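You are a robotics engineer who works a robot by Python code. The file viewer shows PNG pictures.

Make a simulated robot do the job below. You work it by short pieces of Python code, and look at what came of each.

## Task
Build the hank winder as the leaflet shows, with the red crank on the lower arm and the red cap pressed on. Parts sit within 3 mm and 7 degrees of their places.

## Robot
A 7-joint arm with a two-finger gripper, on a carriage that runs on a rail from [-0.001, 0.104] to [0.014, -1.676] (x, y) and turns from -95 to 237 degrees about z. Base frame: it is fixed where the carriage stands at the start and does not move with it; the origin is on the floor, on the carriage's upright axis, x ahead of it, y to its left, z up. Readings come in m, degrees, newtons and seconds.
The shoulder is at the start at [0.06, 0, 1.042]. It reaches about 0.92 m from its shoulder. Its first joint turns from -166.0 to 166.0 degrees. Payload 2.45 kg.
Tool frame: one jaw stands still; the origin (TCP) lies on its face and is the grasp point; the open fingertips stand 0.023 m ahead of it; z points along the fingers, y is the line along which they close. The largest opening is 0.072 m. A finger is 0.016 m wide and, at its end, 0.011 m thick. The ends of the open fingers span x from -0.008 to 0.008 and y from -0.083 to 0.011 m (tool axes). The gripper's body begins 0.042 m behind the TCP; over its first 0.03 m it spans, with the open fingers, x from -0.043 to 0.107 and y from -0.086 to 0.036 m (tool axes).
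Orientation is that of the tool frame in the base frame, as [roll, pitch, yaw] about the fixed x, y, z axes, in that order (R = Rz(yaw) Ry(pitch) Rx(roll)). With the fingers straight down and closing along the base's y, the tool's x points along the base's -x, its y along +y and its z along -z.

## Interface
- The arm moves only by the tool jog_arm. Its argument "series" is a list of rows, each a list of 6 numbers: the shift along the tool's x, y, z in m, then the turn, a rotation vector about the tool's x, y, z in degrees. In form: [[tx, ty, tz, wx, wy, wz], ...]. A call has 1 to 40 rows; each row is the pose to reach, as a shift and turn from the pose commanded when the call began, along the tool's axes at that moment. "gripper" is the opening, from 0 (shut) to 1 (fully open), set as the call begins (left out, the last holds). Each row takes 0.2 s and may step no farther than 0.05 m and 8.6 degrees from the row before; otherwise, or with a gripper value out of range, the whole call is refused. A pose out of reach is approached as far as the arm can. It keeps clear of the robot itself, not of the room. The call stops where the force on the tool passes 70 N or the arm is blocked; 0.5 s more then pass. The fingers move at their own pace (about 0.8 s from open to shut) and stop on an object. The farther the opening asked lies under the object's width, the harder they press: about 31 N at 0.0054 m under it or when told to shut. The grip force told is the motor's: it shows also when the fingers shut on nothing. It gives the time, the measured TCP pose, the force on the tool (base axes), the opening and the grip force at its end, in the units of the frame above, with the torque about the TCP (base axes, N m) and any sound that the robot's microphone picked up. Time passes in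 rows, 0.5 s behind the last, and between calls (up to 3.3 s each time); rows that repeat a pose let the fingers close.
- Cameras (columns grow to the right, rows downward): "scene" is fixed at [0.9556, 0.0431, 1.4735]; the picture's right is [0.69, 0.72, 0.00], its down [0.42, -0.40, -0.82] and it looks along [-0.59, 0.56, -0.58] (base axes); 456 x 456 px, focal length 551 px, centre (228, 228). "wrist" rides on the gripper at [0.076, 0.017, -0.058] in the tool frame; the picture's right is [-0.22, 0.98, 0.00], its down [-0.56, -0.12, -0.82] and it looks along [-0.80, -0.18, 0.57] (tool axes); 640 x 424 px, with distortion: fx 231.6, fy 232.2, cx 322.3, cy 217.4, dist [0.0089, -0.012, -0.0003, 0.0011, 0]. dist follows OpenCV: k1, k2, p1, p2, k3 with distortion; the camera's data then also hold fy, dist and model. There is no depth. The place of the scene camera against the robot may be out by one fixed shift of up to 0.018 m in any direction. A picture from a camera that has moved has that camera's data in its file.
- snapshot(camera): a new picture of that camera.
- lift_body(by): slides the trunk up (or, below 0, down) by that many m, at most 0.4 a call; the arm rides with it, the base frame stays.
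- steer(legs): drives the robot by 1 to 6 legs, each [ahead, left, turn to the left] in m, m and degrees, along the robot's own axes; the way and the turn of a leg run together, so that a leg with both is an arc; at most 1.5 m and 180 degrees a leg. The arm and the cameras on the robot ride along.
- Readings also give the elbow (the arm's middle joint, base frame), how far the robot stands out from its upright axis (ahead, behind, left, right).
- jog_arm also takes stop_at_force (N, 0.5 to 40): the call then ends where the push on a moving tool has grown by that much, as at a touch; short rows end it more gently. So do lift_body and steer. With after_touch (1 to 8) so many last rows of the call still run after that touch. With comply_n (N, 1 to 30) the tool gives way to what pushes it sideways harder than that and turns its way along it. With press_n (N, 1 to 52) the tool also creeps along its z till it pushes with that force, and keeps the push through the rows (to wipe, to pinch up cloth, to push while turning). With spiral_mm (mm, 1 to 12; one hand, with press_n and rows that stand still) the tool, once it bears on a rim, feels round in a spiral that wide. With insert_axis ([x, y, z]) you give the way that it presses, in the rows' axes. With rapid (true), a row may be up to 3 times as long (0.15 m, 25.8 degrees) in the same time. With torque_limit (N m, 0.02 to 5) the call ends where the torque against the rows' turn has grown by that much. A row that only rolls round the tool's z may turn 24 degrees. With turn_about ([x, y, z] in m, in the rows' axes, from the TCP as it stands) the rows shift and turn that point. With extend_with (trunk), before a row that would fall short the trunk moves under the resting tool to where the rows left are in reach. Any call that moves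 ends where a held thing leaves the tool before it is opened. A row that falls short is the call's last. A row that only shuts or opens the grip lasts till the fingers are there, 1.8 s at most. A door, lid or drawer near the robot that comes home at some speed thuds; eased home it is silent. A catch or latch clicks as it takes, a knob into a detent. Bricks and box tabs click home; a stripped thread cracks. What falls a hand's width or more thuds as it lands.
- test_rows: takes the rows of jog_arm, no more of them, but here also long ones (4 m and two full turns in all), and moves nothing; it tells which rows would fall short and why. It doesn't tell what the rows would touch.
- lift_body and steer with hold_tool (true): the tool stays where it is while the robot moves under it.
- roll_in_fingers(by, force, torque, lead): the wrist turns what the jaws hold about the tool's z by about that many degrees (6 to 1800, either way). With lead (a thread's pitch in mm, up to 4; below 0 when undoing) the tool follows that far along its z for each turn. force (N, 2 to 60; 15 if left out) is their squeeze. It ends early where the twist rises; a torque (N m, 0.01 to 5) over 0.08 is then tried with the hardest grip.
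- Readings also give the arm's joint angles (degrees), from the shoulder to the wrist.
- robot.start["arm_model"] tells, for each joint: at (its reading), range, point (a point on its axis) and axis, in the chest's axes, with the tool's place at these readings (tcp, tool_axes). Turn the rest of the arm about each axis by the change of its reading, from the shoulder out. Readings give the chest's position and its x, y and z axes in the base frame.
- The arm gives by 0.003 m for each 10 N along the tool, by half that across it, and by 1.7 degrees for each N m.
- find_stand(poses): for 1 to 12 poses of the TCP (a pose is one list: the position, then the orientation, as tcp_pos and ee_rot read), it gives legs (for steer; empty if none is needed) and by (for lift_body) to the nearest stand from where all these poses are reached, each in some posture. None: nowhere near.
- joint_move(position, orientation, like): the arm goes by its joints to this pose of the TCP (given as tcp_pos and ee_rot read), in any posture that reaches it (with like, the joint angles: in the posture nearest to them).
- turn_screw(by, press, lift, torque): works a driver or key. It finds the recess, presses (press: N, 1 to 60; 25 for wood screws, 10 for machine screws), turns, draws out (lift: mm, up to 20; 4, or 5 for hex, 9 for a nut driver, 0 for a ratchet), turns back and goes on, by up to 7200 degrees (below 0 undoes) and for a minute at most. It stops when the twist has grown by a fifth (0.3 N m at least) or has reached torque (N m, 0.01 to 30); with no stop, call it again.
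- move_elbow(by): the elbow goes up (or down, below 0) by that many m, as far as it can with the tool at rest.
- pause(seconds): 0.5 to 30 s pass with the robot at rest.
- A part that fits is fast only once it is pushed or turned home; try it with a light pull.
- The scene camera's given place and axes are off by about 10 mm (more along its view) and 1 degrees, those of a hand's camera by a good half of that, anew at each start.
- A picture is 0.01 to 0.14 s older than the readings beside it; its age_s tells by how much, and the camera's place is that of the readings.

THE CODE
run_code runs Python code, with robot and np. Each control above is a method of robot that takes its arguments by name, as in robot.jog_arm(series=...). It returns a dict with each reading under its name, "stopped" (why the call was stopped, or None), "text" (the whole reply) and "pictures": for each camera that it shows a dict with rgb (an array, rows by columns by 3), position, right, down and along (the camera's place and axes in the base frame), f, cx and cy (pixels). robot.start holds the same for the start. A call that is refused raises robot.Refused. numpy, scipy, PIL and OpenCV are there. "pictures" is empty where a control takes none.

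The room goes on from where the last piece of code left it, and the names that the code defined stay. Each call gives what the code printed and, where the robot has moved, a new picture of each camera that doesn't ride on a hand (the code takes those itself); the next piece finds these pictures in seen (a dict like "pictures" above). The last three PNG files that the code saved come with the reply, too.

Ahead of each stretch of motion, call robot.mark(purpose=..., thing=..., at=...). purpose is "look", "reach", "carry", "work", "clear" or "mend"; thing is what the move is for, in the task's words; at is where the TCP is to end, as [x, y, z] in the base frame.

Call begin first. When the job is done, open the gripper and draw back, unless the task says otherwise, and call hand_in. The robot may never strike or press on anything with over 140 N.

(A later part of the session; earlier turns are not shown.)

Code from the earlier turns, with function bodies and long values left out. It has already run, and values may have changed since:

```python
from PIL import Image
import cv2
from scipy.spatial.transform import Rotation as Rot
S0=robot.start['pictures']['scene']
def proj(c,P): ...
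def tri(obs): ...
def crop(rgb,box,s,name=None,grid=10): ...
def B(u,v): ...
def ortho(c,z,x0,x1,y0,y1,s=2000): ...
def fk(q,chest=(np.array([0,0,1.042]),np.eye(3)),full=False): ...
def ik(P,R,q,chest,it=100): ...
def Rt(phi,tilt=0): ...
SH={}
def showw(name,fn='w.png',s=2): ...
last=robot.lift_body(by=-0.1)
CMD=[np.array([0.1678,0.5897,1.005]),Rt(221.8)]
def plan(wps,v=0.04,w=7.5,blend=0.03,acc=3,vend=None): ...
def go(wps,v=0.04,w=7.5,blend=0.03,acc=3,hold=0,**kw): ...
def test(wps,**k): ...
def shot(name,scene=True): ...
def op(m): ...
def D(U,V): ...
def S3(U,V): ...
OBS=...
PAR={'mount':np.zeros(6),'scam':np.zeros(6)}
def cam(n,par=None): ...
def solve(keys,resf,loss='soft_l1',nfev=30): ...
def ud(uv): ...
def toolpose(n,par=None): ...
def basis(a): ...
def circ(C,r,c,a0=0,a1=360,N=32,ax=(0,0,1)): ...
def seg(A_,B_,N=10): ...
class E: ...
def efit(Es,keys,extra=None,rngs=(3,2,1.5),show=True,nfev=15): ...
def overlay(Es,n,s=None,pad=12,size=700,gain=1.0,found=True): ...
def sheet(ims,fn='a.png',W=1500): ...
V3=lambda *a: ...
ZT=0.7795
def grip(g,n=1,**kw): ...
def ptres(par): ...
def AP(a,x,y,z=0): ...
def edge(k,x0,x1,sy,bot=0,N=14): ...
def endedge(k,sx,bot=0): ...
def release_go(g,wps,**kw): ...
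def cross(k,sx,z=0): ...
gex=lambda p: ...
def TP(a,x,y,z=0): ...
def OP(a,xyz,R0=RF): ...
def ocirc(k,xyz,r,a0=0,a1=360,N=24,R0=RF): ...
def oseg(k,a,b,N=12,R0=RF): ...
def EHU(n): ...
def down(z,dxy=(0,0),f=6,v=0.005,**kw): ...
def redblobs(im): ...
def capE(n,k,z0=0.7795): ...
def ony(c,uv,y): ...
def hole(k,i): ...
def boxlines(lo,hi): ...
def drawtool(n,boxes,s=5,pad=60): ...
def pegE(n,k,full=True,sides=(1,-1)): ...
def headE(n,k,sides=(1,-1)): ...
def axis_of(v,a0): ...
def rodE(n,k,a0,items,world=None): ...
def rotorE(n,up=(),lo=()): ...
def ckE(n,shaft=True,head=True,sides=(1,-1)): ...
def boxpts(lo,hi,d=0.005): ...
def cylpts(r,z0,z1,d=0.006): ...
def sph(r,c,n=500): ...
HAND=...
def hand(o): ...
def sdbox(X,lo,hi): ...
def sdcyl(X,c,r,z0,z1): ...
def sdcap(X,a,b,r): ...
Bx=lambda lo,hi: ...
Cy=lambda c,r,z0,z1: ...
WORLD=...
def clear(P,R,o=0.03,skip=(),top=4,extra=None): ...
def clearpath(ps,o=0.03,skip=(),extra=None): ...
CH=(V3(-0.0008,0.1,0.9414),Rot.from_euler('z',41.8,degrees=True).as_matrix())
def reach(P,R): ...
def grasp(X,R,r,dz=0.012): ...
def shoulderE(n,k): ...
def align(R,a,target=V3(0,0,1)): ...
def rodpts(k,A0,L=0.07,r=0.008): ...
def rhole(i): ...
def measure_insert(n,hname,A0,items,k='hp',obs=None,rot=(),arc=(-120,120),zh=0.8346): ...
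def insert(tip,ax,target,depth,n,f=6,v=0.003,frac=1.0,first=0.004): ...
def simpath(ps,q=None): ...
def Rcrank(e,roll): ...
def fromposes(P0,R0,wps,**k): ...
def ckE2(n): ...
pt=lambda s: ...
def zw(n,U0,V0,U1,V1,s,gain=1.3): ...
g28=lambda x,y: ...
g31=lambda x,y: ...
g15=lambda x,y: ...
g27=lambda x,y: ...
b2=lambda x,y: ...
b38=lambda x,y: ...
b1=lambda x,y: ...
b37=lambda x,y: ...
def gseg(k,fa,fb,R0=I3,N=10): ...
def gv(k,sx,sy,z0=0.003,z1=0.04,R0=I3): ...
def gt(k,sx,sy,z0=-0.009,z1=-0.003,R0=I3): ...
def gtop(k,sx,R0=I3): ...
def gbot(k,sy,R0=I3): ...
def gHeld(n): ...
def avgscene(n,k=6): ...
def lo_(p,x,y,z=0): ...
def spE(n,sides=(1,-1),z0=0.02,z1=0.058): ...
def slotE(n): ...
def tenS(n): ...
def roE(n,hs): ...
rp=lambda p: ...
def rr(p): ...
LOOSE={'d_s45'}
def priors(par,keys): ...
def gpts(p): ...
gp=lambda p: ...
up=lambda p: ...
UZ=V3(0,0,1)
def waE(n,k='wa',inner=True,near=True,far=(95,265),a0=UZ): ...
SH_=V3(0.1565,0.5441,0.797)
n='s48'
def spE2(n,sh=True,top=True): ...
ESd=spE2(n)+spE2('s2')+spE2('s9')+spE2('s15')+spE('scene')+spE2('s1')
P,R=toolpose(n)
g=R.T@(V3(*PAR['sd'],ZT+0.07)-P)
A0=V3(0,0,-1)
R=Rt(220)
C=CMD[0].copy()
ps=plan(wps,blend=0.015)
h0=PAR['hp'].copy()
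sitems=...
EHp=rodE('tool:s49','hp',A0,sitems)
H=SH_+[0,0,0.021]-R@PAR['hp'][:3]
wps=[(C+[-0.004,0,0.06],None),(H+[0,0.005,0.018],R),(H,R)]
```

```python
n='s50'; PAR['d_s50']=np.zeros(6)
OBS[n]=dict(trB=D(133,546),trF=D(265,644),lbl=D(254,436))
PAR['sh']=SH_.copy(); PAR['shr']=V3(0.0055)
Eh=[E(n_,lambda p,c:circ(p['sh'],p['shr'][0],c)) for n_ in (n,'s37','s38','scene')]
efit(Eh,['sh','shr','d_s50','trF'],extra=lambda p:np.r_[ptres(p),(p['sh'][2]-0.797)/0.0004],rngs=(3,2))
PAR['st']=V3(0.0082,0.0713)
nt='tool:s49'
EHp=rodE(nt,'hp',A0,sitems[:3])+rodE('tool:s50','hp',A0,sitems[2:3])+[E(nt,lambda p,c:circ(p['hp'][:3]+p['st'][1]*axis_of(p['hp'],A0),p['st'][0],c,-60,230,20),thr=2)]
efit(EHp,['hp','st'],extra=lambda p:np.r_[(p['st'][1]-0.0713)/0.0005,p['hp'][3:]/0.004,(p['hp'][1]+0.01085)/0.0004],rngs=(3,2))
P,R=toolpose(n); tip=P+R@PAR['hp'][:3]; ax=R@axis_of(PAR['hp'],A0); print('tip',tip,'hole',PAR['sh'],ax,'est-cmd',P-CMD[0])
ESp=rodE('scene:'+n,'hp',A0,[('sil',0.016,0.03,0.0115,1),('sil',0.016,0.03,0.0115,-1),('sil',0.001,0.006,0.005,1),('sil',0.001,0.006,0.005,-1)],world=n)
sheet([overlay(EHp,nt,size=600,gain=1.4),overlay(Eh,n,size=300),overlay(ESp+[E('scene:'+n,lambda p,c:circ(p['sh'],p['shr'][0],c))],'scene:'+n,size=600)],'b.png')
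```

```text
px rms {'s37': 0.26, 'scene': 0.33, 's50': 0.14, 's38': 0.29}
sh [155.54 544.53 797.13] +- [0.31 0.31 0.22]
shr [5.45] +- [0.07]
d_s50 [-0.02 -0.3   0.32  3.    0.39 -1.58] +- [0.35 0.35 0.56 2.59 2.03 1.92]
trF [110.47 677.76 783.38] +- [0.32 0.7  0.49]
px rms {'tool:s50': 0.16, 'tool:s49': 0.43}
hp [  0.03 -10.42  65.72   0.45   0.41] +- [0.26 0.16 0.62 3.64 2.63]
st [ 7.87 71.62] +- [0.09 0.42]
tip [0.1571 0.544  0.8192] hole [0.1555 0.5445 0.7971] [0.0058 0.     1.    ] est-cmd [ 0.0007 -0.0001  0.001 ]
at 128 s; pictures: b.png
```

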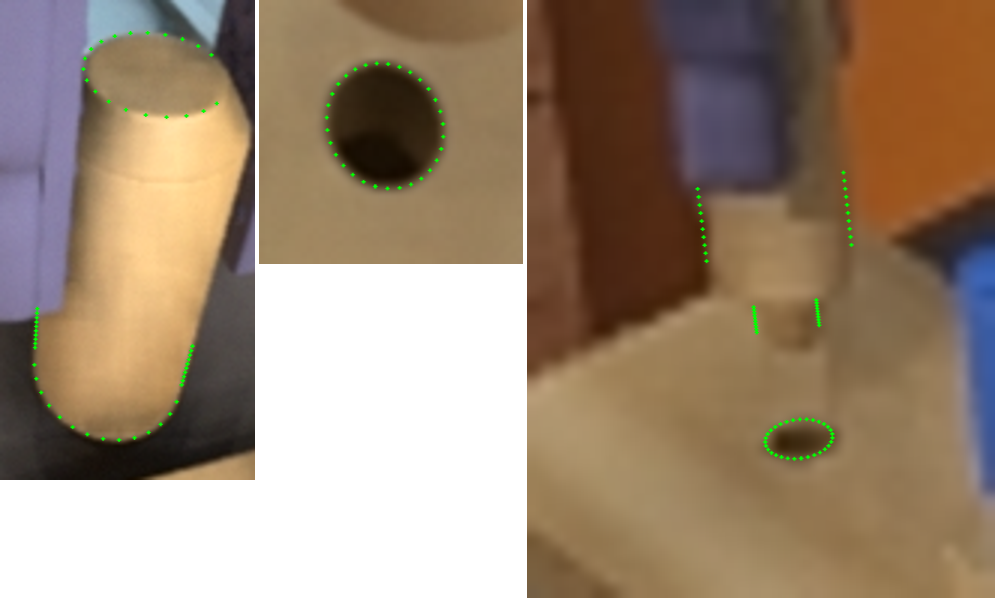

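```python
insert(tip,ax,PAR['sh'],0.0138+0.002,'s50',frac=0.5,f=6,v=0.004,first=0.012)
shot('s51'); showw('s51','a.png')
```

```text
RESYNC
{'t': 130.2, 'stopped': "stopped in row 10: the force on the tool changed by as much as was asked; the commanded pose now lies on the row's line, as far along as the tool got", 'tcp_pos': [0.1484, 0.5535, 0.8504], 'ee_rot': [179.8, 0.2, -140.0], 'force': [0.1, 0.5, 0.0], 'ft_torque': [0.02, 0.02, -0.02], 'opening': 0.0217, 'grip_force': 31.3, 'joint angles': [-44.3, 27.8, -13.0, 120.6, 1.6, 37.7, 15.3]}
   ["joints allow a turn about the tool's z of: [280.0, -240.0]", "stopped in row 10: the force on the tool changed by as much as was asked; the commanded pose now lies on the row's line, as far along as the tool got"]
  meas-cmd mm [0. 0. 0.] deg [0. 0. 0.] chest [-0.0008, 0.1001, 0.9417]
planned end z 0.8461034864228556
at 130 s; pictures: scene, a.png
```

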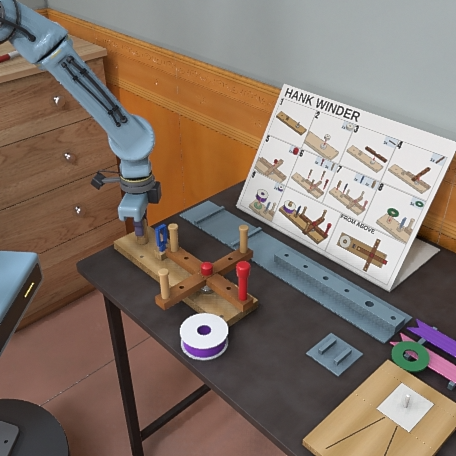

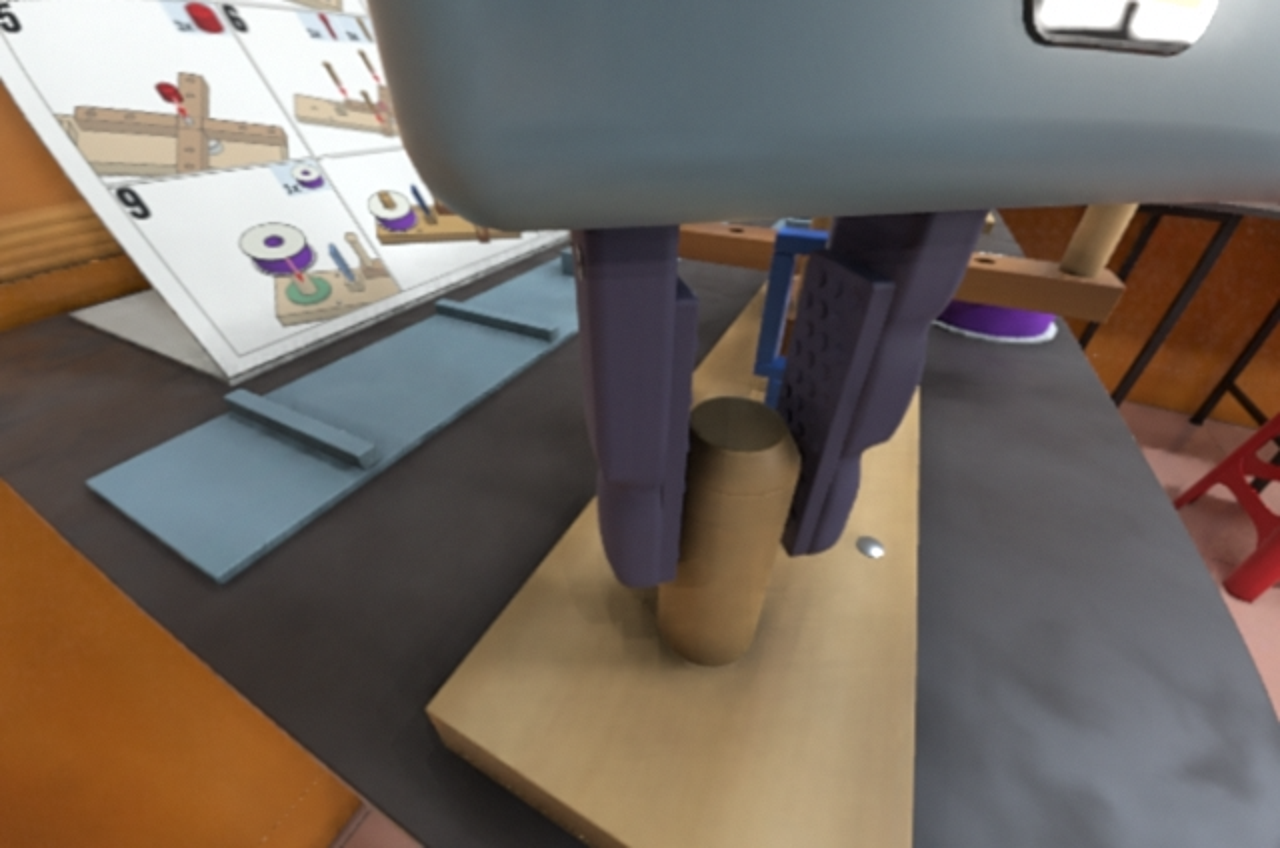

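```python
WORLD['spindle']=Cy(PAR['sh'],0.0115,0.797,0.855)
print('tip+y',tri([(cam('s35'),*D(335,786)),(cam('s36'),*D(311,695)),(cam('s43'),*D(1050,775)),(cam('scene'),*B(962,558))]))
print('tip-y',tri([(cam('s35'),*D(420,822)),(cam('s36'),*D(395,723)),(cam('s43'),*D(1228,846)),(cam('scene'),*B(902,617))]))
print('notch',tri([(cam('s35'),*D(421,762)),(cam('s36'),*D(402,672)),(cam('s43'),*D(1168,787))]))
print('purple tips',tri([(cam('s35'),*D(236,743)),(cam('s36'),*D(213,662)),(cam('s43'),*D(887,692))]),tri([(cam('s35'),*D(297,768)),(cam('s36'),*D(273,685)),(cam('s43'),*D(978,737))]))
print('pink far',tri([(cam('s35'),*D(596,556)),(cam('s27'),*D(431,289)),(cam('s31'),*D(749,443))]),tri([(cam('s27'),*D(472,288)),(cam('s31'),*D(797,444)),(cam('s28'),*D(460,250))]))
print('b2a',PAR['b2a'],'b2 far',tri([(cam('s35'),*D(712,562)),(cam('s27'),*D(511,283)),(cam('s28'),*D(503,246))]))
print('b2 pin',tri([(cam('s35'),*D(833,588)),(cam('s37'),*D(1222,466)),(cam('scene'),*S3(1224,1186))]))
print('rack corner',tri([(cam('s35'),*D(293,790)),(cam('s36'),*D(267,688)),(cam('s43'),*D(1019,755))]),tri([(cam('s35'),*D(228,758)),(cam('s36'),*D(200,668)),(cam('s43'),*D(905,699))]))
Image.fromarray(np.hstack([ortho(dict(cam('s35'),rgb=SH['s35']['w']['rgb']),0.7925,0.66,0.78,0.62,0.76,5000),ortho(dict(cam('scene'),rgb=S0['rgb']),0.7925,0.66,0.78,0.62,0.76,5000)])).save('a.png')
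```

```text
tip+y (array([0.6746, 0.7149, 0.7921]), [0.0004, 0.0002, 0.0006, 0.0007])
tip-y (array([0.6754, 0.6826, 0.7923]), [0.0009, 0.0012, 0.0017, 0.001])
notch (array([0.6891, 0.6989, 0.7918]), [0.0006, 0.0004, 0.0009])
purple tips (array([0.674 , 0.764 , 0.7927]), [0.0006, 0.0003, 0.0007]) (array([0.6747, 0.7329, 0.7921]), [0.0001, 0.001, 0.0011])
pink far (array([0.8263, 0.7163, 0.7915]), [0.0001, 0.0015, 0.0015]) (array([0.8336, 0.6842, 0.789 ]), [0.0003, 0.0002, 0.0002])
b2a [0.6937 0.6495 0.7897] b2 far (array([0.8335, 0.6506, 0.7906]), [0.0003, 0.0007, 0.0005])
b2 pin (array([0.7639, 0.5893, 0.8168]), [0.0007, 0.0006, 0.0006])
rack corner (array([0.6639, 0.7126, 0.8018]), [0.0003, 0.0003, 0.0]) (array([0.6644, 0.7452, 0.8007]), [0.0003, 0.0001, 0.0004])
at 130 s; pictures: a.png
```

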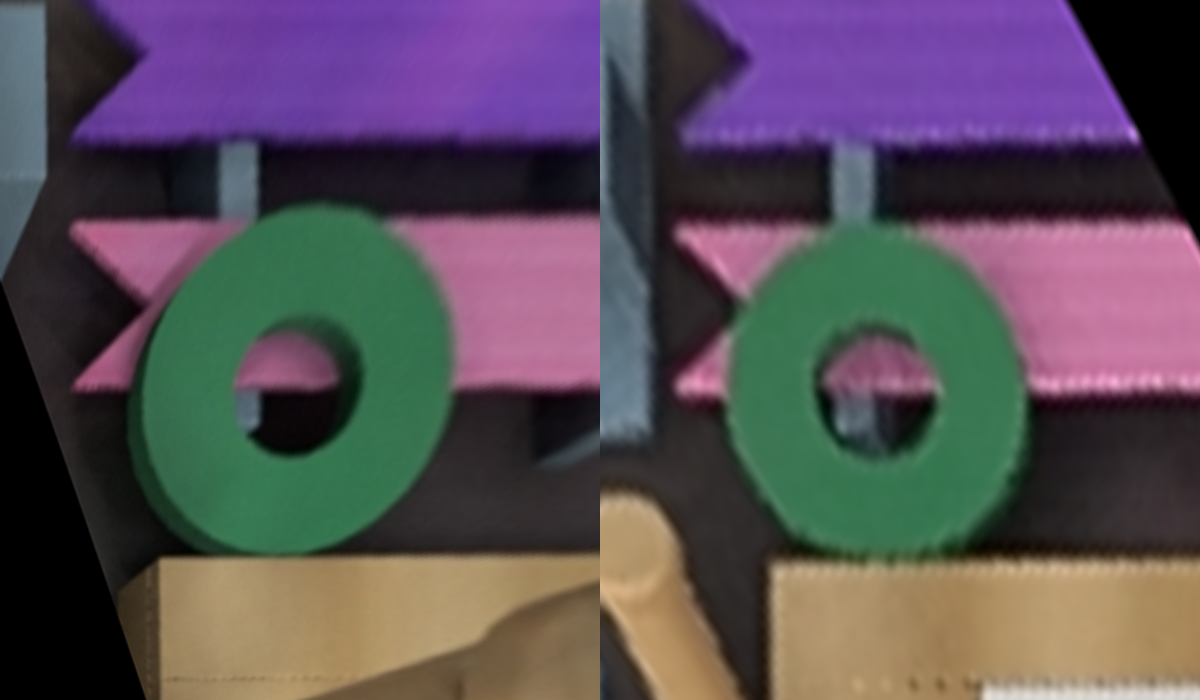

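```python
from matplotlib.path import Path as MPath
```

```text
Traceback (most recent call last):
  File "code101", line 2, in <module>
    from matplotlib.path import Path as MPath
ModuleNotFoundError: No module named 'matplotlib'
at 130 s; pictures: none, as the robot has not moved
```

```python
def sdpoly(X,poly,z0,z1):
    poly=np.array(poly); p=X[:,:2]; d=np.full(len(p),1e9); ins=np.zeros(len(p),bool)
    for a,b in zip(poly,np.roll(poly,-1,0)):
        t=np.clip((p-a)@(b-a)/((b-a)@(b-a)),0,1); d=np.minimum(d,np.linalg.norm(p-a-t[:,None]*(b-a),axis=1))
        ins^=((a[1]>p[:,1])!=(b[1]>p[:,1]))&(p[:,0]<(b[0]-a[0])*(p[:,1]-a[1])/(b[1]-a[1]+1e-12)+a[0])
    q=np.c_[np.where(ins,-d,d),np.maximum(z0-X[:,2],X[:,2]-z1)]; return np.linalg.norm(np.maximum(q,0),axis=1)+np.minimum(q.max(1),0)
WORLD['pink']=lambda X:sdpoly(X,[(0.6746,0.7152),(0.6891,0.6989),(0.675,0.6822),(0.83,0.683),(0.83,0.7163)],0.78,0.7922)
WORLD['purple']=Bx([0.674,0.732,0.78],[0.83,0.765,0.7922]); WORLD['board2']=Bx([0.692,0.425,ZT],[0.834,0.6502,0.7905]); WORLD['pin2']=Cy([0.764,0.589],0.003,0.79,0.818); WORLD['rack']=Bx([0.38,0.709,ZT],[0.6645,0.746,0.8015])
def hand(o):
    h=dict(HAND); h['fix']=np.vstack([boxpts([-0.008,0,0.008],[0.008,0.011,0.023],0.0015),boxpts([-0.008,0,-0.042],[0.008,0.016,0.002],0.004)]); h['mov']=h['fix']*[1,-1,1]-[0,o,0]; return h
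def wgrasp(az,t,h=0.004,gap=0.001,roll=0):
    nW=axis_of(PAR['wa'],UZ); cW=PAR['wa'][:3]-0.002*nW
    a=V3(np.cos(np.radians(az)),np.sin(np.radians(az)),0); a[2]=-(a@nW)/nW[2]; a/=np.linalg.norm(a)
    nn=Rot.from_rotvec(a*np.radians(roll)).as_matrix()@nW
    t=np.radians(t); x=np.cos(t)*a+np.sin(t)*nn; z=np.sin(t)*a-np.cos(t)*nn; R=np.array([x,np.cross(z,x),z]).T
    u=h*(1/np.tan(t)-np.tan(t))/2
    ct=V3(-0.008,-0.03-gap,0.023)+h*R.T@nn+u*R.T@a
    return cW-R@ct,R,ct
for az in (40,48,55,62):
    for t in (40,44,48):
        P,R,ct=wgrasp(az,t); print(az,t,round(np.degrees(np.arccos(-R[2,2])),1),reach(P,R),clear(P,R,0.06,top=4))
q51=np.radians(last['joint angles']); C=CMD[0].copy(); R51=CMD[1].copy()
P,R,ct=wgrasp(55,45)
for mid in (Rt(140,-10),Rt(140,-30),Rt(130,10)):
    ps3=fromposes(C,R51,[(C+[0,0,0.1],R51),(V3(0.45,0.58,0.99),mid),(P+[-0.02,-0.02,0.08],R),(P,R)]); S3_,q3=simpath(ps3,q51); print(len(ps3),S3_[:,7].max(),np.abs(np.diff(S3_[:,:7],axis=0)).max(0)); print(S3_[::6],S3_[-1])
```

```text
40 40 45.2 0.725 [(-3.0, 'fix', 'board2'), (1.5, 'mov', 'pink'), (6.9, 'fix', 'table'), (14.2, 'mov', 'table')]
40 44 49.2 0.715 [(-3.1, 'fix', 'board2'), (1.6, 'mov', 'pink'), (7.0, 'fix', 'table'), (11.2, 'motor', 'board2')]
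40 48 53.2 0.707 [(-3.1, 'fix', 'board2'), (1.6, 'mov', 'pink'), (6.3, 'motor', 'board2'), (7.0, 'fix', 'table')]
48 40 45.9 0.732 [(-0.8, 'fix', 'board2'), (1.1, 'mov', 'pink'), (7.4, 'fix', 'table'), (13.8, 'mov', 'table')]
48 44 49.9 0.723 [(-0.6, 'fix', 'board2'), (1.2, 'mov', 'pink'), (7.5, 'fix', 'table'), (11.0, 'motor', 'board2')]
48 48 53.9 0.715 [(-0.8, 'fix', 'board2'), (1.3, 'mov', 'pink'), (6.0, 'motor', 'board2'), (7.6, 'fix', 'table')]
55 40 46.5 0.741 [(0.8, 'mov', 'pink'), (1.6, 'fix', 'board2'), (8.0, 'fix', 'table'), (13.5, 'mov', 'table')]
55 44 50.4 0.732 [(0.8, 'mov', 'pink'), (1.6, 'fix', 'board2'), (8.0, 'fix', 'table'), (10.9, 'motor', 'board2')]
55 48 54.4 0.724 [(0.9, 'mov', 'pink'), (1.6, 'fix', 'board2'), (5.9, 'motor', 'board2'), (8.1, 'fix', 'table')]
62 40 46.9 0.751 [(0.4, 'mov', 'pink'), (4.9, 'fix', 'board2'), (8.6, 'fix', 'table'), (11.9, 'fix', 'pink')]
62 44 50.9 0.743 [(0.4, 'mov', 'pink'), (4.7, 'fix', 'board2'), (8.6, 'fix', 'table'), (11.0, 'motor', 'board2')]
62 48 54.9 0.736 [(0.5, 'mov', 'pink'), (4.4, 'fix', 'board2'), (6.0, 'motor', 'board2'), (8.7, 'fix', 'table')]
30 0.0 [3. 5. 2. 8. 6. 7. 7.]
[[-45.  26. -14. 120.  -0.  41.  15.   0.]
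 [-38.  23. -22. 104.  -4.  66.  19.   0.]
 [-23.  38. -31.  78.   3.  87.  35.   0.]
 [-11.  50. -34.  64.  31.  81.  58.   0.]
 [ -4.  63. -36.  52.  65.  59.  89.   0.]] [  3.  83. -40.  24.  72.  48. 113.   0.]
30 0.0 [4. 6. 2. 8. 7. 8. 9.]
[[-45.  26. -14. 120.  -0.  41.  15.   0.]
 [-35.  23. -20. 104.   1.  69.  12.   0.]
 [-16.  37. -25.  80.  11.  95.  21.   0.]
 [ -7.  50. -32.  66.  39.  89.  47.   0.]
 [ -5.  64. -40.  54.  72.  63.  84.   0.]] [  2.  84. -46.  24.  77.  50. 113.   0.]
32 0.0 [3. 6. 3. 8. 6. 8. 4.]
[[-45.  26. -14. 120.  -0.  41.  15.   0.]
 [-44.  22. -24. 107.  -9.  62.  27.   0.]
 [-36.  35. -37.  85.  -8.  77.  48.   0.]
 [-20.  48. -40.  64.  10.  82.  68.   0.]
 [ -7.  59. -35.  55.  46.  63.  89.   0.]
 [  3.  79. -33.  30.  67.  46. 111.   0.]] [  4.  83. -34.  24.  66.  47. 114.   0.]
at 130 s; pictures: none, as the robot has not moved
```

```python
def armpts(q,ch=None):
    p_,R_,pts,axs=fk(q,ch or CH,True); return pts[1],pts[2],pts[3],pts[4],pts[5],axs
def drawarm(n):
    q=np.radians(SH[n]['r']['joint angles']); S_,U_,El,F_,W_,axs=armpts(q); c=cam('scene:'+n); a=np.array(crop(SH[n]['s']['rgb'],(0,100,456,400),3))
    for X,r in [(El,0.07),(F_,0.055),(0.5*(F_+W_),0.05),(W_,0.062),(0.3*S_+0.7*El,0.065)]:
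        u=proj(c,X)[0]; rr=r*550.7/((X-c['position'])@c['along']); cv2.circle(a,(int(u[0]*3),int((u[1]-100)*3)),int(rr*3),(0,255,0),1,cv2.LINE_AA)
    return a
sheet([drawarm('s36'),drawarm('s44')],'a.png')
def armclear(q,ch=None):
    S_,U_,El,F_,W_,axs=armpts(q,ch)
    X=np.vstack([seg(S_,El,14),seg(F_,W_,10),[El]]); r=np.r_[[0.065]*14,[0.055]*10,0.08]
    return sorted([(round(float((f(X)-r).min()*1000)),k) for k,f in WORLD.items() if k not in('leaflet',)])[:2]
P,R,ct=wgrasp(53,48); print(reach(P,R),clear(P,R,0.06))
rs=np.random.RandomState(0); sols=[]
for i in range(150):
    q,e=ik(P,R,np.radians(np.r_[0,70,rs.uniform(-80,80),40,rs.uniform(-160,160),rs.uniform(-90,90),rs.uniform(-170,170)]),CH)
    if e<2e-4 and abs(q[2])<1.5 and q[3]>0.25: sols.append(np.degrees(q))
sols=np.array(sols); sols=sols[np.lexsort((sols[:,2],np.sign(sols[:,6]),np.sign(sols[:,5])))]
for s_ in sols[::3]: print(s_.round(0),armclear(np.radians(s_)))
```

```text
0.721 [(0.7, 'fix', 'board2'), (1.0, 'mov', 'pink'), (5.9, 'motor', 'board2'), (7.9, 'fix', 'table')]
[ -5.  90. -83.  34. -34. -59. -40.] [(-28, 'pegN'), (2, 'crankU')]
[ -5.  87. -69.  34. -47. -55. -45.] [(-12, 'pegN'), (10, 'crankU')]
[ -4.  86. -65.  34. -51. -53. -46.] [(-8, 'pegN'), (13, 'crankU')]
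[ -2.  82. -49.  34. -66. -47. -51.] [(10, 'pegN'), (27, 'crankU')]
[ -1.  81. -43.  34. -72. -45. -52.] [(16, 'pegN'), (32, 'crankU')]
[  3.  79. -28.  34. -88. -39. -53.] [(32, 'pegN'), (47, 'crankU')]
[  3.  78. -24.  34. -92. -38. -53.] [(35, 'pegN'), (50, 'crankU')]
[   6.   78.  -13.   34. -105.  -34.  -52.] [(45, 'pegN'), (59, 'crankU')]
[   8.   77.   -5.   34. -115.  -32.  -50.] [(51, 'pegN'), (64, 'crankU')]
[   8.   77.   -4.   34. -117.  -31.  -50.] [(52, 'pegN'), (65, 'crankU')]
[  11.   77.    7.   34. -133.  -28.  -45.] [(60, 'pegN'), (73, 'crankU')]
[  14.   78.   17.   34. -148.  -26.  -39.] [(65, 'pegN'), (75, 'board2')]
[  15.   78.   21.   34. -156.  -26.  -36.] [(68, 'pegN'), (75, 'board2')]
[  16.   79.   26.   34. -164.  -25.  -32.] [(70, 'pegN'), (75, 'board2')]
[ 20.  81.  45.  34. 164. -26. -16.] [(75, 'board2'), (77, 'pegN')]
[ 20.  82.  48.  34. 160. -26. -14.] [(75, 'board2'), (78, 'pegN')]
[ 23.  86.  66.  34. 133. -31.  -2.] [(75, 'board2'), (80, 'table')]
[ 24.  88.  73.  34. 124. -34.   1.] [(75, 'board2'), (80, 'table')]
[ 24.  91.  84.  34. 113. -38.   5.] [(75, 'board2'), (79, 'pegN')]
[ -5.  87. -72.  34. 106.  56. 106.] [(-16, 'pegN'), (8, 'crankU')]
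[ -3.  83. -55.  34.  94.  50. 105.] [(4, 'pegN'), (21, 'crankU')]
[  1.  80. -35.  34.  78.  42. 105.] [(24, 'pegN'), (40, 'crankU')]
[  4.  78. -20.  34.  65.  37. 108.] [(38, 'pegN'), (53, 'crankU')]
[  6.  78. -13.  34.  57.  34. 110.] [(45, 'pegN'), (59, 'crankU')]
[  8.  77.  -7.  34.  51.  32. 113.] [(50, 'pegN'), (63, 'crankU')]
[  9.  77.  -1.  34.  43.  30. 116.] [(54, 'pegN'), (68, 'crankU')]
[ 10.  77.   4.  34.  37.  29. 118.] [(57, 'pegN'), (71, 'crankU')]
[ 13.  78.  14.  34.  23.  27. 125.] [(64, 'pegN'), (75, 'board2')]
[ 14.  78.  19.  34.  14.  26. 129.] [(67, 'pegN'), (75, 'board2')]
[ 15.  78.  23.  34.   9.  26. 132.] [(69, 'pegN'), (75, 'board2')]
[ 16.  79.  28.  34.   1.  25. 136.] [(71, 'pegN'), (75, 'board2')]
[ 17.  79.  32.  34.  -6.  25. 140.] [(73, 'pegN'), (75, 'board2')]
[ 19.  81.  41.  34. -22.  26. 147.] [(75, 'board2'), (76, 'pegN')]
[ 21.  82.  49.  34. -35.  27. 153.] [(75, 'board2'), (79, 'pegN')]
[ 22.  84.  57.  34. -49.  29. 158.] [(75, 'board2'), (80, 'pegN')]
[ 24.  91.  85.  34. -87.  38. 165.] [(75, 'board2'), (79, 'pegN')]
at 130 s; pictures: a.png
```

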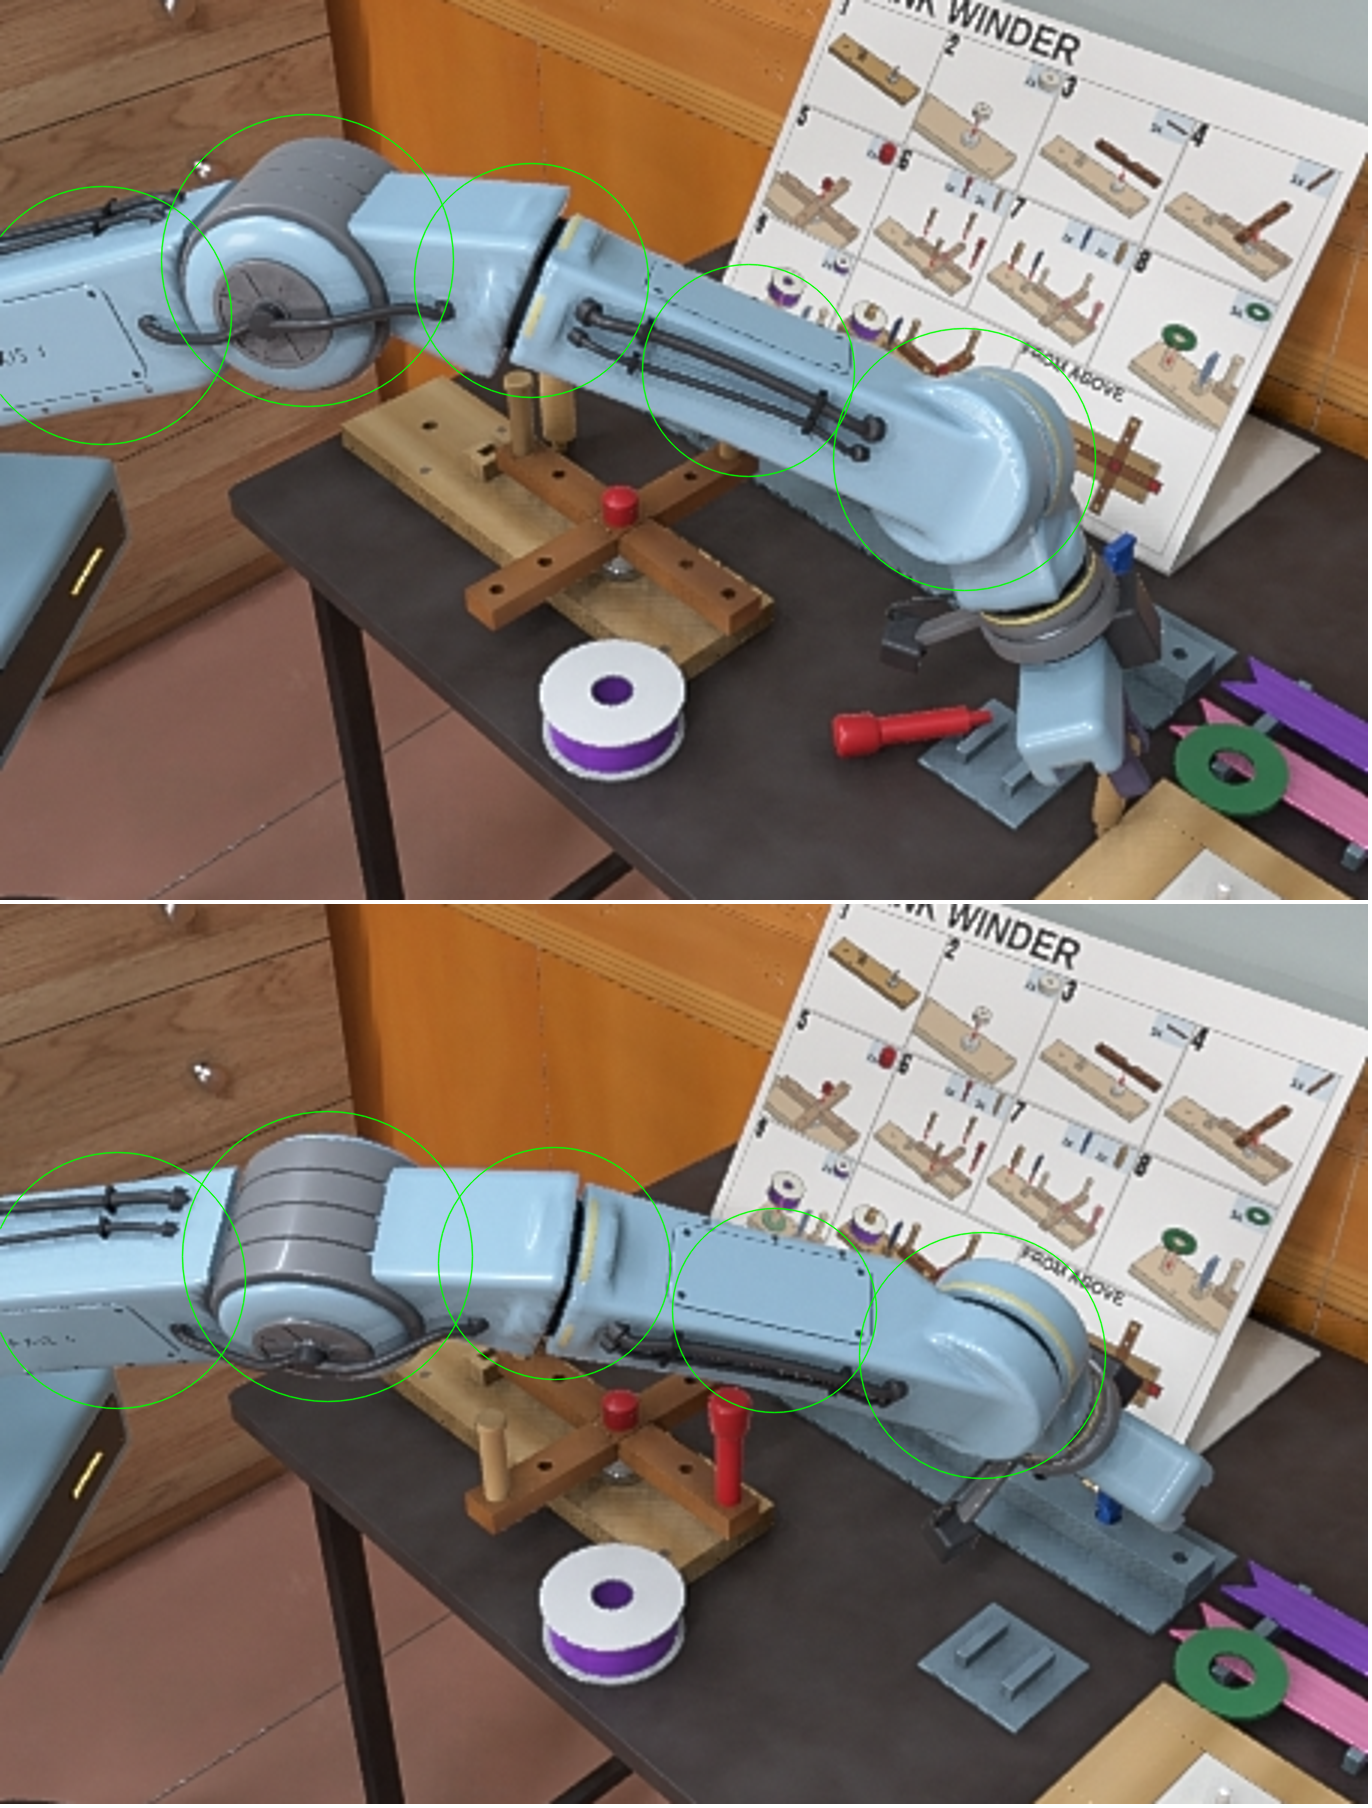

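```python
PW,RW,ctW=wgrasp(53,48); nW=axis_of(PAR['wa'],UZ)
HOV=PW+0.022*nW-0.012*RW[:,2]+0.002*RW[:,1]
Y=R51[:,1]
cands={}
for nm,mids in {'a':[(V3(0.45,0.58,0.98),Rt(130,10))],'b':[(V3(0.40,0.58,0.97),Rt(150,25)),(V3(0.6,0.62,0.95),Rt(85,-10))],'c':[(V3(0.45,0.56,0.98),Rt(120,0))],'d':[(V3(0.35,0.55,0.98),Rt(140,0)),(V3(0.55,0.58,0.96),Rt(70,-10))]}.items():
    wps=[(C+0.003*Y+[0,0,0.008],None),(C+0.004*Y+[0,0,0.095],None)]+mids+[(HOV+[-0.025,-0.025,0.05],RW),(HOV,RW)]
    ps=plan(wps,blend=0.03,w=8); S_,q=simpath(ps+[(PW,RW)],q51); cands[nm]=(wps,q)
    print(nm,len(ps),S_[:,7].max(),S_[-1],min(armclear(np.radians(s[:7]))[0] for s in S_),clearpath(ps,0.072)[:4])
qW=cands['a'][1]
nT=RW.T@nW
for az in (0,15,30,60,90,105):
    R=align(Rt(az,-48),nT); ctp=ctW+[0,0.0015,0]; H=V3(PAR['sh'][0],PAR['sh'][1],0.797+0.0045)-R@ctp
    ps=fromposes(PW,RW,[(PW+[-0.005,-0.005,0.04],RW),(V3(0.6,0.62,0.97),RW),(H+[0.05,0,0.17],R),(H+[0,0,0.09],R),(H,R)],blend=0.03)
    S_,q=simpath(ps,qW); print(az,reach(H,R),S_[:,7].max(),S_[-1],np.abs(np.diff(S_[:,:7],axis=0)).max(0),min(armclear(np.radians(s[:7]))[0] for s in S_),clear(H,R,0.066,top=4))
```

```text
a 30 0.0 [  2.  79. -31.  34.  75.  41. 106.   0.] (31, 'pegN') [((0.8, 0), ('fix', 'spindle')), ((7.5, 18), ('mov', 'crankU')), ((25.3, 29), ('mov', 'rack')), ((25.6, 29), ('fix', 'board2'))]
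b 32 0.0 [  4.  78. -22.  34.  66.  37. 108.   0.] (39, 'pegN') [((0.8, 0), ('fix', 'spindle')), ((19.7, 18), ('mov', 'crankU')), ((25.3, 31), ('mov', 'rack')), ((25.6, 31), ('fix', 'board2'))]
c 30 0.0 [  1.  80. -35.  34.  78.  42. 105.   0.] (24, 'pegN') [((0.8, 0), ('fix', 'spindle')), ((9.2, 19), ('mov', 'crankU')), ((25.3, 29), ('mov', 'rack')), ((25.6, 29), ('fix', 'board2'))]
d 31 0.0 [  1.  80. -35.  34.  78.  42. 105.   0.] (24, 'pegN') [((0.8, 0), ('fix', 'spindle')), ((25.3, 30), ('mov', 'rack')), ((25.6, 30), ('fix', 'board2')), ((30.8, 30), ('mov', 'pink'))]
0 0.377 0.0 [-96.  53. -57. 132. 164. -21. 120.   0.] [12.  8.  9. 13. 12.  9.  7.] (41, 'pegN') [(0.5, 'fix', 'board'), (0.5, 'mov', 'board'), (18.0, 'fix', 'spindle'), (18.0, 'fix', 'table')]
15 0.339 0.0 [-100.   56.  -63.  139.  164.    1.   98.    0.] [12.  8. 10. 12. 12.  7.  7.] (41, 'pegN') [(0.5, 'fix', 'board'), (0.5, 'mov', 'board'), (18.0, 'fix', 'spindle'), (18.0, 'fix', 'table')]
30 0.306 0.0 [-97.  56. -64. 144. 164.  22.  75.   0.] [13.  8. 10. 12. 10.  7.  7.] (41, 'pegN') [(0.5, 'fix', 'board'), (0.5, 'mov', 'board'), (18.0, 'fix', 'spindle'), (18.0, 'fix', 'table')]
60 0.271 0.019 [-64.     37.    -35.    147.    164.     50.     15.      0.019] [17.  8. 13. 12. 17.  9. 13.] (41, 'pegN') [(0.5, 'fix', 'board'), (0.5, 'mov', 'board'), (11.8, 'fix', 'block'), (18.0, 'fix', 'spindle')]
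90 0.294 0.0 [-34.  34. -17. 147. 128.  61.  -5.   0.] [ 3.  8.  2. 13. 15.  9. 15.] (41, 'pegN') [(0.5, 'fix', 'board'), (0.5, 'mov', 'board'), (7.0, 'fix', 'block'), (18.0, 'fix', 'spindle')]
105 0.324 0.0 [-23.  34. -10. 141. 110.  57.  -5.   0.] [ 3.  8.  2. 12. 12.  5. 12.] (41, 'pegN') [(0.5, 'fix', 'board'), (0.5, 'mov', 'board'), (3.6, 'fix', 'block'), (6.9, 'body', 'guide')]
at 130 s; pictures: none, as the robot has not moved
```

```python
CH0=CH; CH1=(CH0[0]+[0,0,0.15],CH0[1]); qW=cands['b'][1]
CH=CH1
for az in (70,80,85,90):
    R=align(Rt(az,-48),nT); ctp=ctW+[0,0.0015,0]; H=V3(PAR['sh'][0],PAR['sh'][1],0.797+0.0045)-R@ctp
    ps=fromposes(PW+[0,0,0.15],RW,[(H+[0.05,0,0.16],R),(H+[0,0,0.09],R),(H,R)],blend=0.03)
    S_,q=simpath(ps,qW); print(az,reach(H,R),S_[:,7].max(),S_[-1],np.abs(np.diff(S_[:,:7],axis=0)).max(0),min(armclear(np.radians(s[:7]))[0] for s in S_),clear(H,R,0.066,top=4))
CH=CH0
wps=cands['b'][0]; wps[3]=(wps[3][0]+[0.005,0,0.012],wps[3][1])
ps=plan(wps,blend=0.03,w=8); print(clearpath(ps,0.072)); r=test(wps+[(PW,RW)],blend=0.03,w=8)
```

```text
70 0.311 0.011 [-30.  62.  -1. 144. 155.  87. -24.   0.] [ 5.  8.  8. 13. 14.  9. 17.] (106, 'table') [(0.5, 'fix', 'board'), (0.5, 'mov', 'board'), (10.6, 'fix', 'block'), (18.0, 'fix', 'spindle')]
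80 0.318 0.002 [-28.  61.  -4. 142. 143.  85. -26.   0.] [ 4.  7.  8. 13. 11.  8. 16.] (106, 'spindle') [(0.5, 'fix', 'board'), (0.5, 'mov', 'board'), (10.6, 'fix', 'block'), (18.0, 'fix', 'spindle')]
85 0.324 0.0 [-24.  61.  -3. 141. 138.  83. -29.   0.] [ 4.  7.  7. 13. 10.  8. 15.] (106, 'guide') [(0.5, 'fix', 'board'), (0.5, 'mov', 'board'), (8.5, 'fix', 'block'), (18.0, 'fix', 'spindle')]
90 0.331 0.0 [-20.  61.  -1. 140. 135.  79. -32.   0.] [ 4.  7.  7. 13.  9.  8. 15.] (102, 'guide') [(0.5, 'fix', 'board'), (0.5, 'mov', 'board'), (7.0, 'fix', 'block'), (18.0, 'fix', 'spindle')]
[((0.8, 0), ('fix', 'spindle')), ((25.3, 31), ('mov', 'rack')), ((25.5, 18), ('mov', 'crankU')), ((25.6, 31), ('fix', 'board2')), ((30.8, 31), ('mov', 'pink')), ((34.5, 31), ('motor', 'board2'))]
32 would fall short: row 22 (row 22: the arm is stretched; short by 0.014 m and 5.0 degrees; another posture of the arm reaches the last pose; with extend_with the robot looks for a place from which the rows are in reach)
at 130 s; pictures: scene
```

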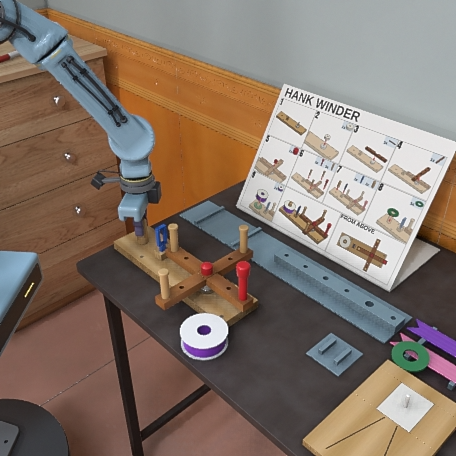

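```python
CMD[0][2]=0.8495
C=CMD[0].copy()
wps=[(C+0.003*Y+[0,0,0.008],None),(C+0.004*Y+[0,0,0.1],None),(V3(0.40,0.57,0.975),Rt(150,22)),(V3(0.585,0.585,0.965),Rt(88,-20)),(HOV+[-0.025,-0.025,0.05],RW),(HOV,RW)]
ps=plan(wps,blend=0.03,w=8); print(clearpath(ps,0.072),max(reach(*p_) for p_ in ps)); S_,q=simpath(ps+[(PW,RW)],q51); print(S_[-1],min(armclear(np.radians(s[:7]))[0] for s in S_))
r=test(wps+[(PW,RW)],blend=0.03,w=8)
if 'every row' in r['text']:
    robot.mark(purpose='reach',thing='green washer',at=list(PW))
    release_go(1.0,wps,blend=0.03,w=8)
    shot('s52'); showw('s52','a.png')
```

```text
[((0.8, 0), ('fix', 'spindle')), ((25.1, 19), ('mov', 'crankU')), ((25.3, 30), ('mov', 'rack')), ((25.6, 30), ('fix', 'board2')), ((30.8, 30), ('mov', 'pink')), ((34.2, 0), ('body', 'guide'))] 0.711
[  2.  79. -30.  34.  74.  40. 106.   0.] (30, 'pegN')
32 every row is in reach
{'t': 137.7, 'stopped': None, 'tcp_pos': [0.7273, 0.6376, 0.8392], 'ee_rot': [-172.2, -53.8, 47.0], 'force': [-0.7, -0.1, 0.9], 'ft_torque': [-0.02, -0.01, 0.01], 'opening': 0.0721, 'grip_force': 0.0, 'joint angles': [1.5, 73.3, -27.8, 41.8, 74.3, 40.4, 101.5]}
   ["joints allow a turn about the tool's z of: [70.0, -330.0]"]
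  meas-cmd mm [-2.2  0.7  2.3] deg [-0.11  0.01 -0.19] chest [-0.0003, 0.1006, 0.9422]
at 138 s; pictures: scene, a.png
```

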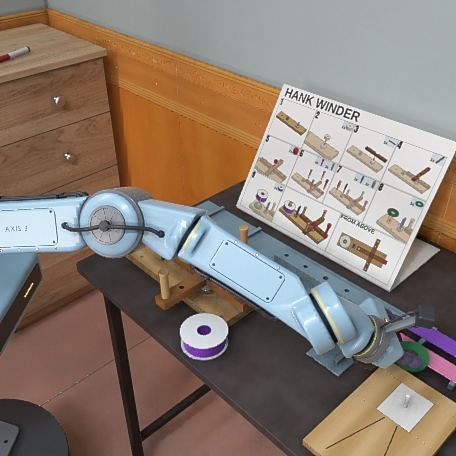

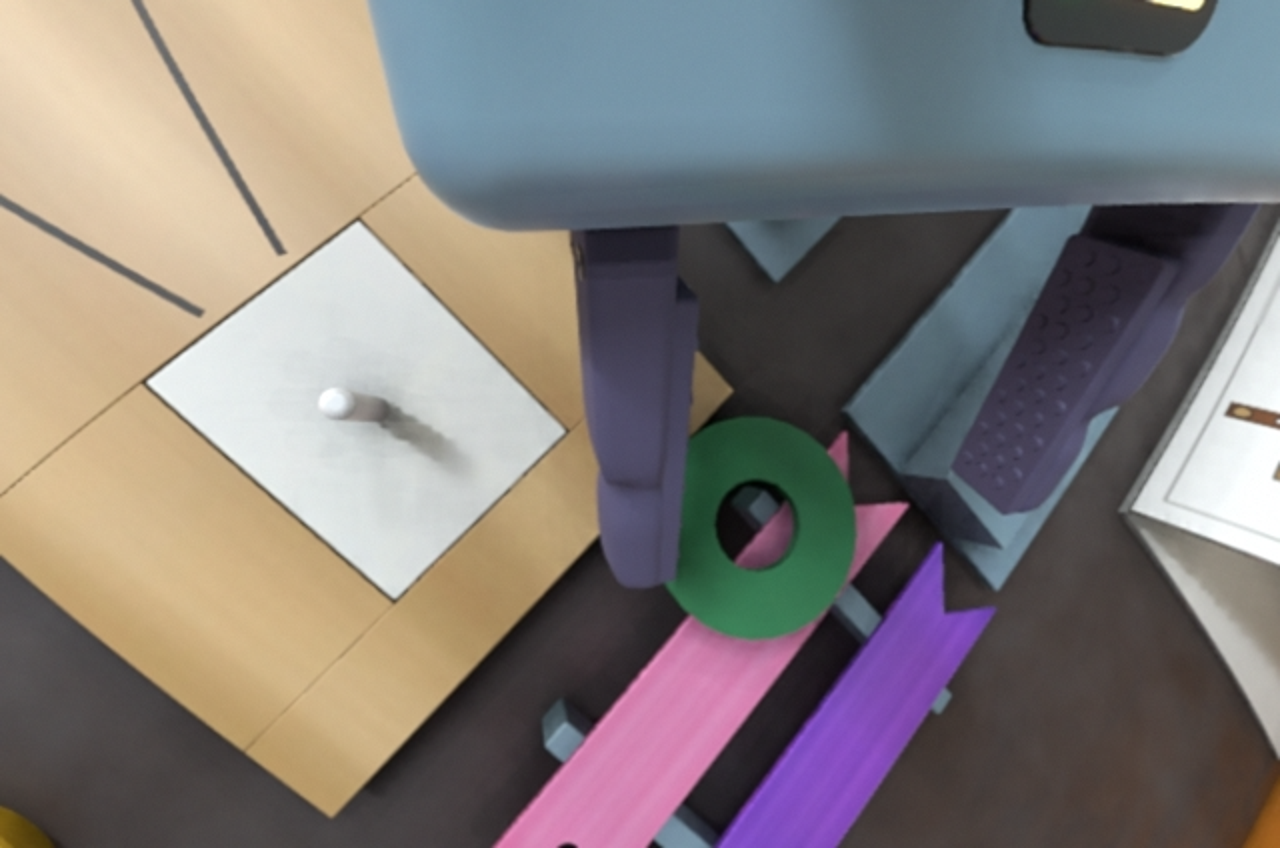

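```python
n='s52'; PAR['d_s52']=np.zeros(6); LOOSE.add('d_s52')
new={'s52':dict(b2a=D(734,390),b2f=D(333,818),wmm=D(359,219),wpm=D(145,383),wpp=D(395,602),wmp=D(569,431),tpp=D(910,504),tpm=D(847,430),vpp=D(997,607),vpm=D(942,541),plr=D(777,283)),
 's35':dict(b2f=D(712,562),wmm=D(985,754),wpm=D(944,629),tpp=D(335,786),tpm=D(420,822),vpp=D(236,743),vpm=D(297,768)),
 's36':dict(wmm=D(980,652),wpm=D(946,555),tpp=D(311,695),tpm=D(395,723),vpp=D(213,662),vpm=D(273,685)),
 's27':dict(b2f=D(511,283)),'s28':dict(b2f=D(503,246)),'s31':dict(plr=D(896,650),wmm=D(1091,538)),'s43':dict(tpp=D(1050,775),vpp=D(887,692),vpm=D(978,737)),
 'scene':dict(wmp=B(973,856),wpp=B(1166,987),wmm=B(820,1012),plr=B(737,683),tpp=B(962,558),tpm=B(902,617))}
for n_,o in new.items(): OBS.setdefault(n_,{}).update(o)
nk=['b2f','wmm','wpm','wpp','wmp','tpp','tpm','vpp','vpm','plr']
for k in nk: PAR[k]=tri([(cam(n_),*o[k]) for n_,o in OBS.items() if k in o])[0]
c=cam(n); print(ud(proj(c,PAR['wa'][:3])))
ax=lambda p:axis_of(p['wa'],UZ)
def arcs(n,r_,vis,N=60,z=0):
    c=cam(n); pts=circ(PAR['wa'][:3],r_(PAR),c,0,360,N,ax=ax(PAR))
    e1,e2,_=basis(ax(PAR)); th=np.linspace(0,2*np.pi,N,endpoint=False)
    f=lambda p,th:p['wa'][:3]-z*ax(p)+r_(p)*(np.cos(th)[:,None]*basis(ax(p))[0]+np.sin(th)[:,None]*basis(ax(p))[1])
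    U=ud(proj(c,f(PAR,th))); m=vis(U); i0=np.argmin(m) if not m.all() else 0; th=np.r_[th[i0:],th[:i0]+2*np.pi][np.roll(m,-i0)]
    return E(n,lambda p,c:f(p,th))
flat=lambda p:np.r_[(p['wmm'][2]-p['b2a'][2]-0.0002)/0.0004,(p['wpm'][2]-p['wmm'][2])/0.0002,(p['wpp'][2]-p['wmm'][2])/0.0002,(p['wmp'][2]-p['wmm'][2])/0.0002,(p['b2f'][2]-p['b2a'][2])/0.0002,(p['tpp'][2]-p['tpm'][2])/0.0003,(p['vpp'][2]-p['tpm'][2])/0.0003,(p['vpm'][2]-p['tpm'][2])/0.0003]
ks=['d_s52','d_s35','d_s36','d_s43','b2a']+nk
solve(ks,lambda p:np.r_[ptres(p),priors(p,ks),flat(p)])
E52=[arcs(n,lambda p:p['wd'][0],lambda U:U[:,0]>700),arcs(n,lambda p:p['wd'][1],lambda U:U[:,0]>0)]
EW2=waE('s35')+waE('s36')+waE('s27')+waE('scene')+E52
efit(EW2,ks+['wa','wd'],extra=lambda p:np.r_[ptres(p),flat(p)],rngs=(4,3,2))
P,R=toolpose(n); nW=ax(PAR); print('normal',nW,'est-cmd',P-CMD[0],np.degrees(Rot.from_matrix(R@CMD[1].T).as_rotvec()))
sheet([overlay(EW2,n_,size=650,gain=1.4) for n_ in ['s52','s35','s36']],'b.png')
```

```text
[[754.2048 518.0555]]
px rms {'s52': 0.25, 's35': 0.43, 's36': 0.34, 's27': 0.51, 'scene': 0.8}
d_s52 [ -0.17  -0.8   -1.08  -4.2  -11.28  -0.66] +- [0.4  0.31 0.33 4.14 6.39 2.34]
d_s35 [ 0.08 -0.31 -1.06  0.32  0.69  0.01] +- [0.24 0.28 0.27 1.68 1.81 1.52]
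d_s36 [-0.02 -0.69  0.16  1.8   2.01  0.2 ] +- [0.24 0.29 0.25 1.96 2.39 1.67]
d_s43 [-0.07 -0.09 -1.1  -1.06  1.45 -0.49] +- [0.39 0.4  0.47 2.36 2.63 2.06]
b2a [693.38 649.26 790.27] +- [0.25 0.2  0.24]
b2f [834.88 651.23 790.25] +- [0.75 0.41 0.3 ]
wmm [736.45 554.64 790.45] +- [0.39 0.31 0.28]
wpm [793.07 554.16 790.45] +- [0.54 0.41 0.32]
wpp [792.42 625.54 790.43] +- [0.43 0.37 0.34]
wmp [735.19 625.03 790.44] +- [0.35 0.34 0.35]
tpp [674.55 715.31 791.83] +- [0.25 0.37 0.31]
tpm [674.71 683.15 791.86] +- [0.22 0.31 0.29]
vpp [674.35 765.07 792.  ] +- [0.27 0.52 0.33]
vpm [674.56 733.13 792.01] +- [0.29 0.48 0.36]
plr [653.94 637.65 780.99] +- [0.4  0.38 0.43]
wa [ 715.99  679.39  795.88   -3.18 -132.03] +- [0.18 0.16 0.15 4.15 4.16]
wd [29.93 12.33  3.89] +- [0.1  0.06 0.18]
normal [-0.0031 -0.1309  0.9914] est-cmd [-0.0008 -0.0002  0.0007] [-0.3295 -0.64   -0.1526]
at 138 s; pictures: b.png
```

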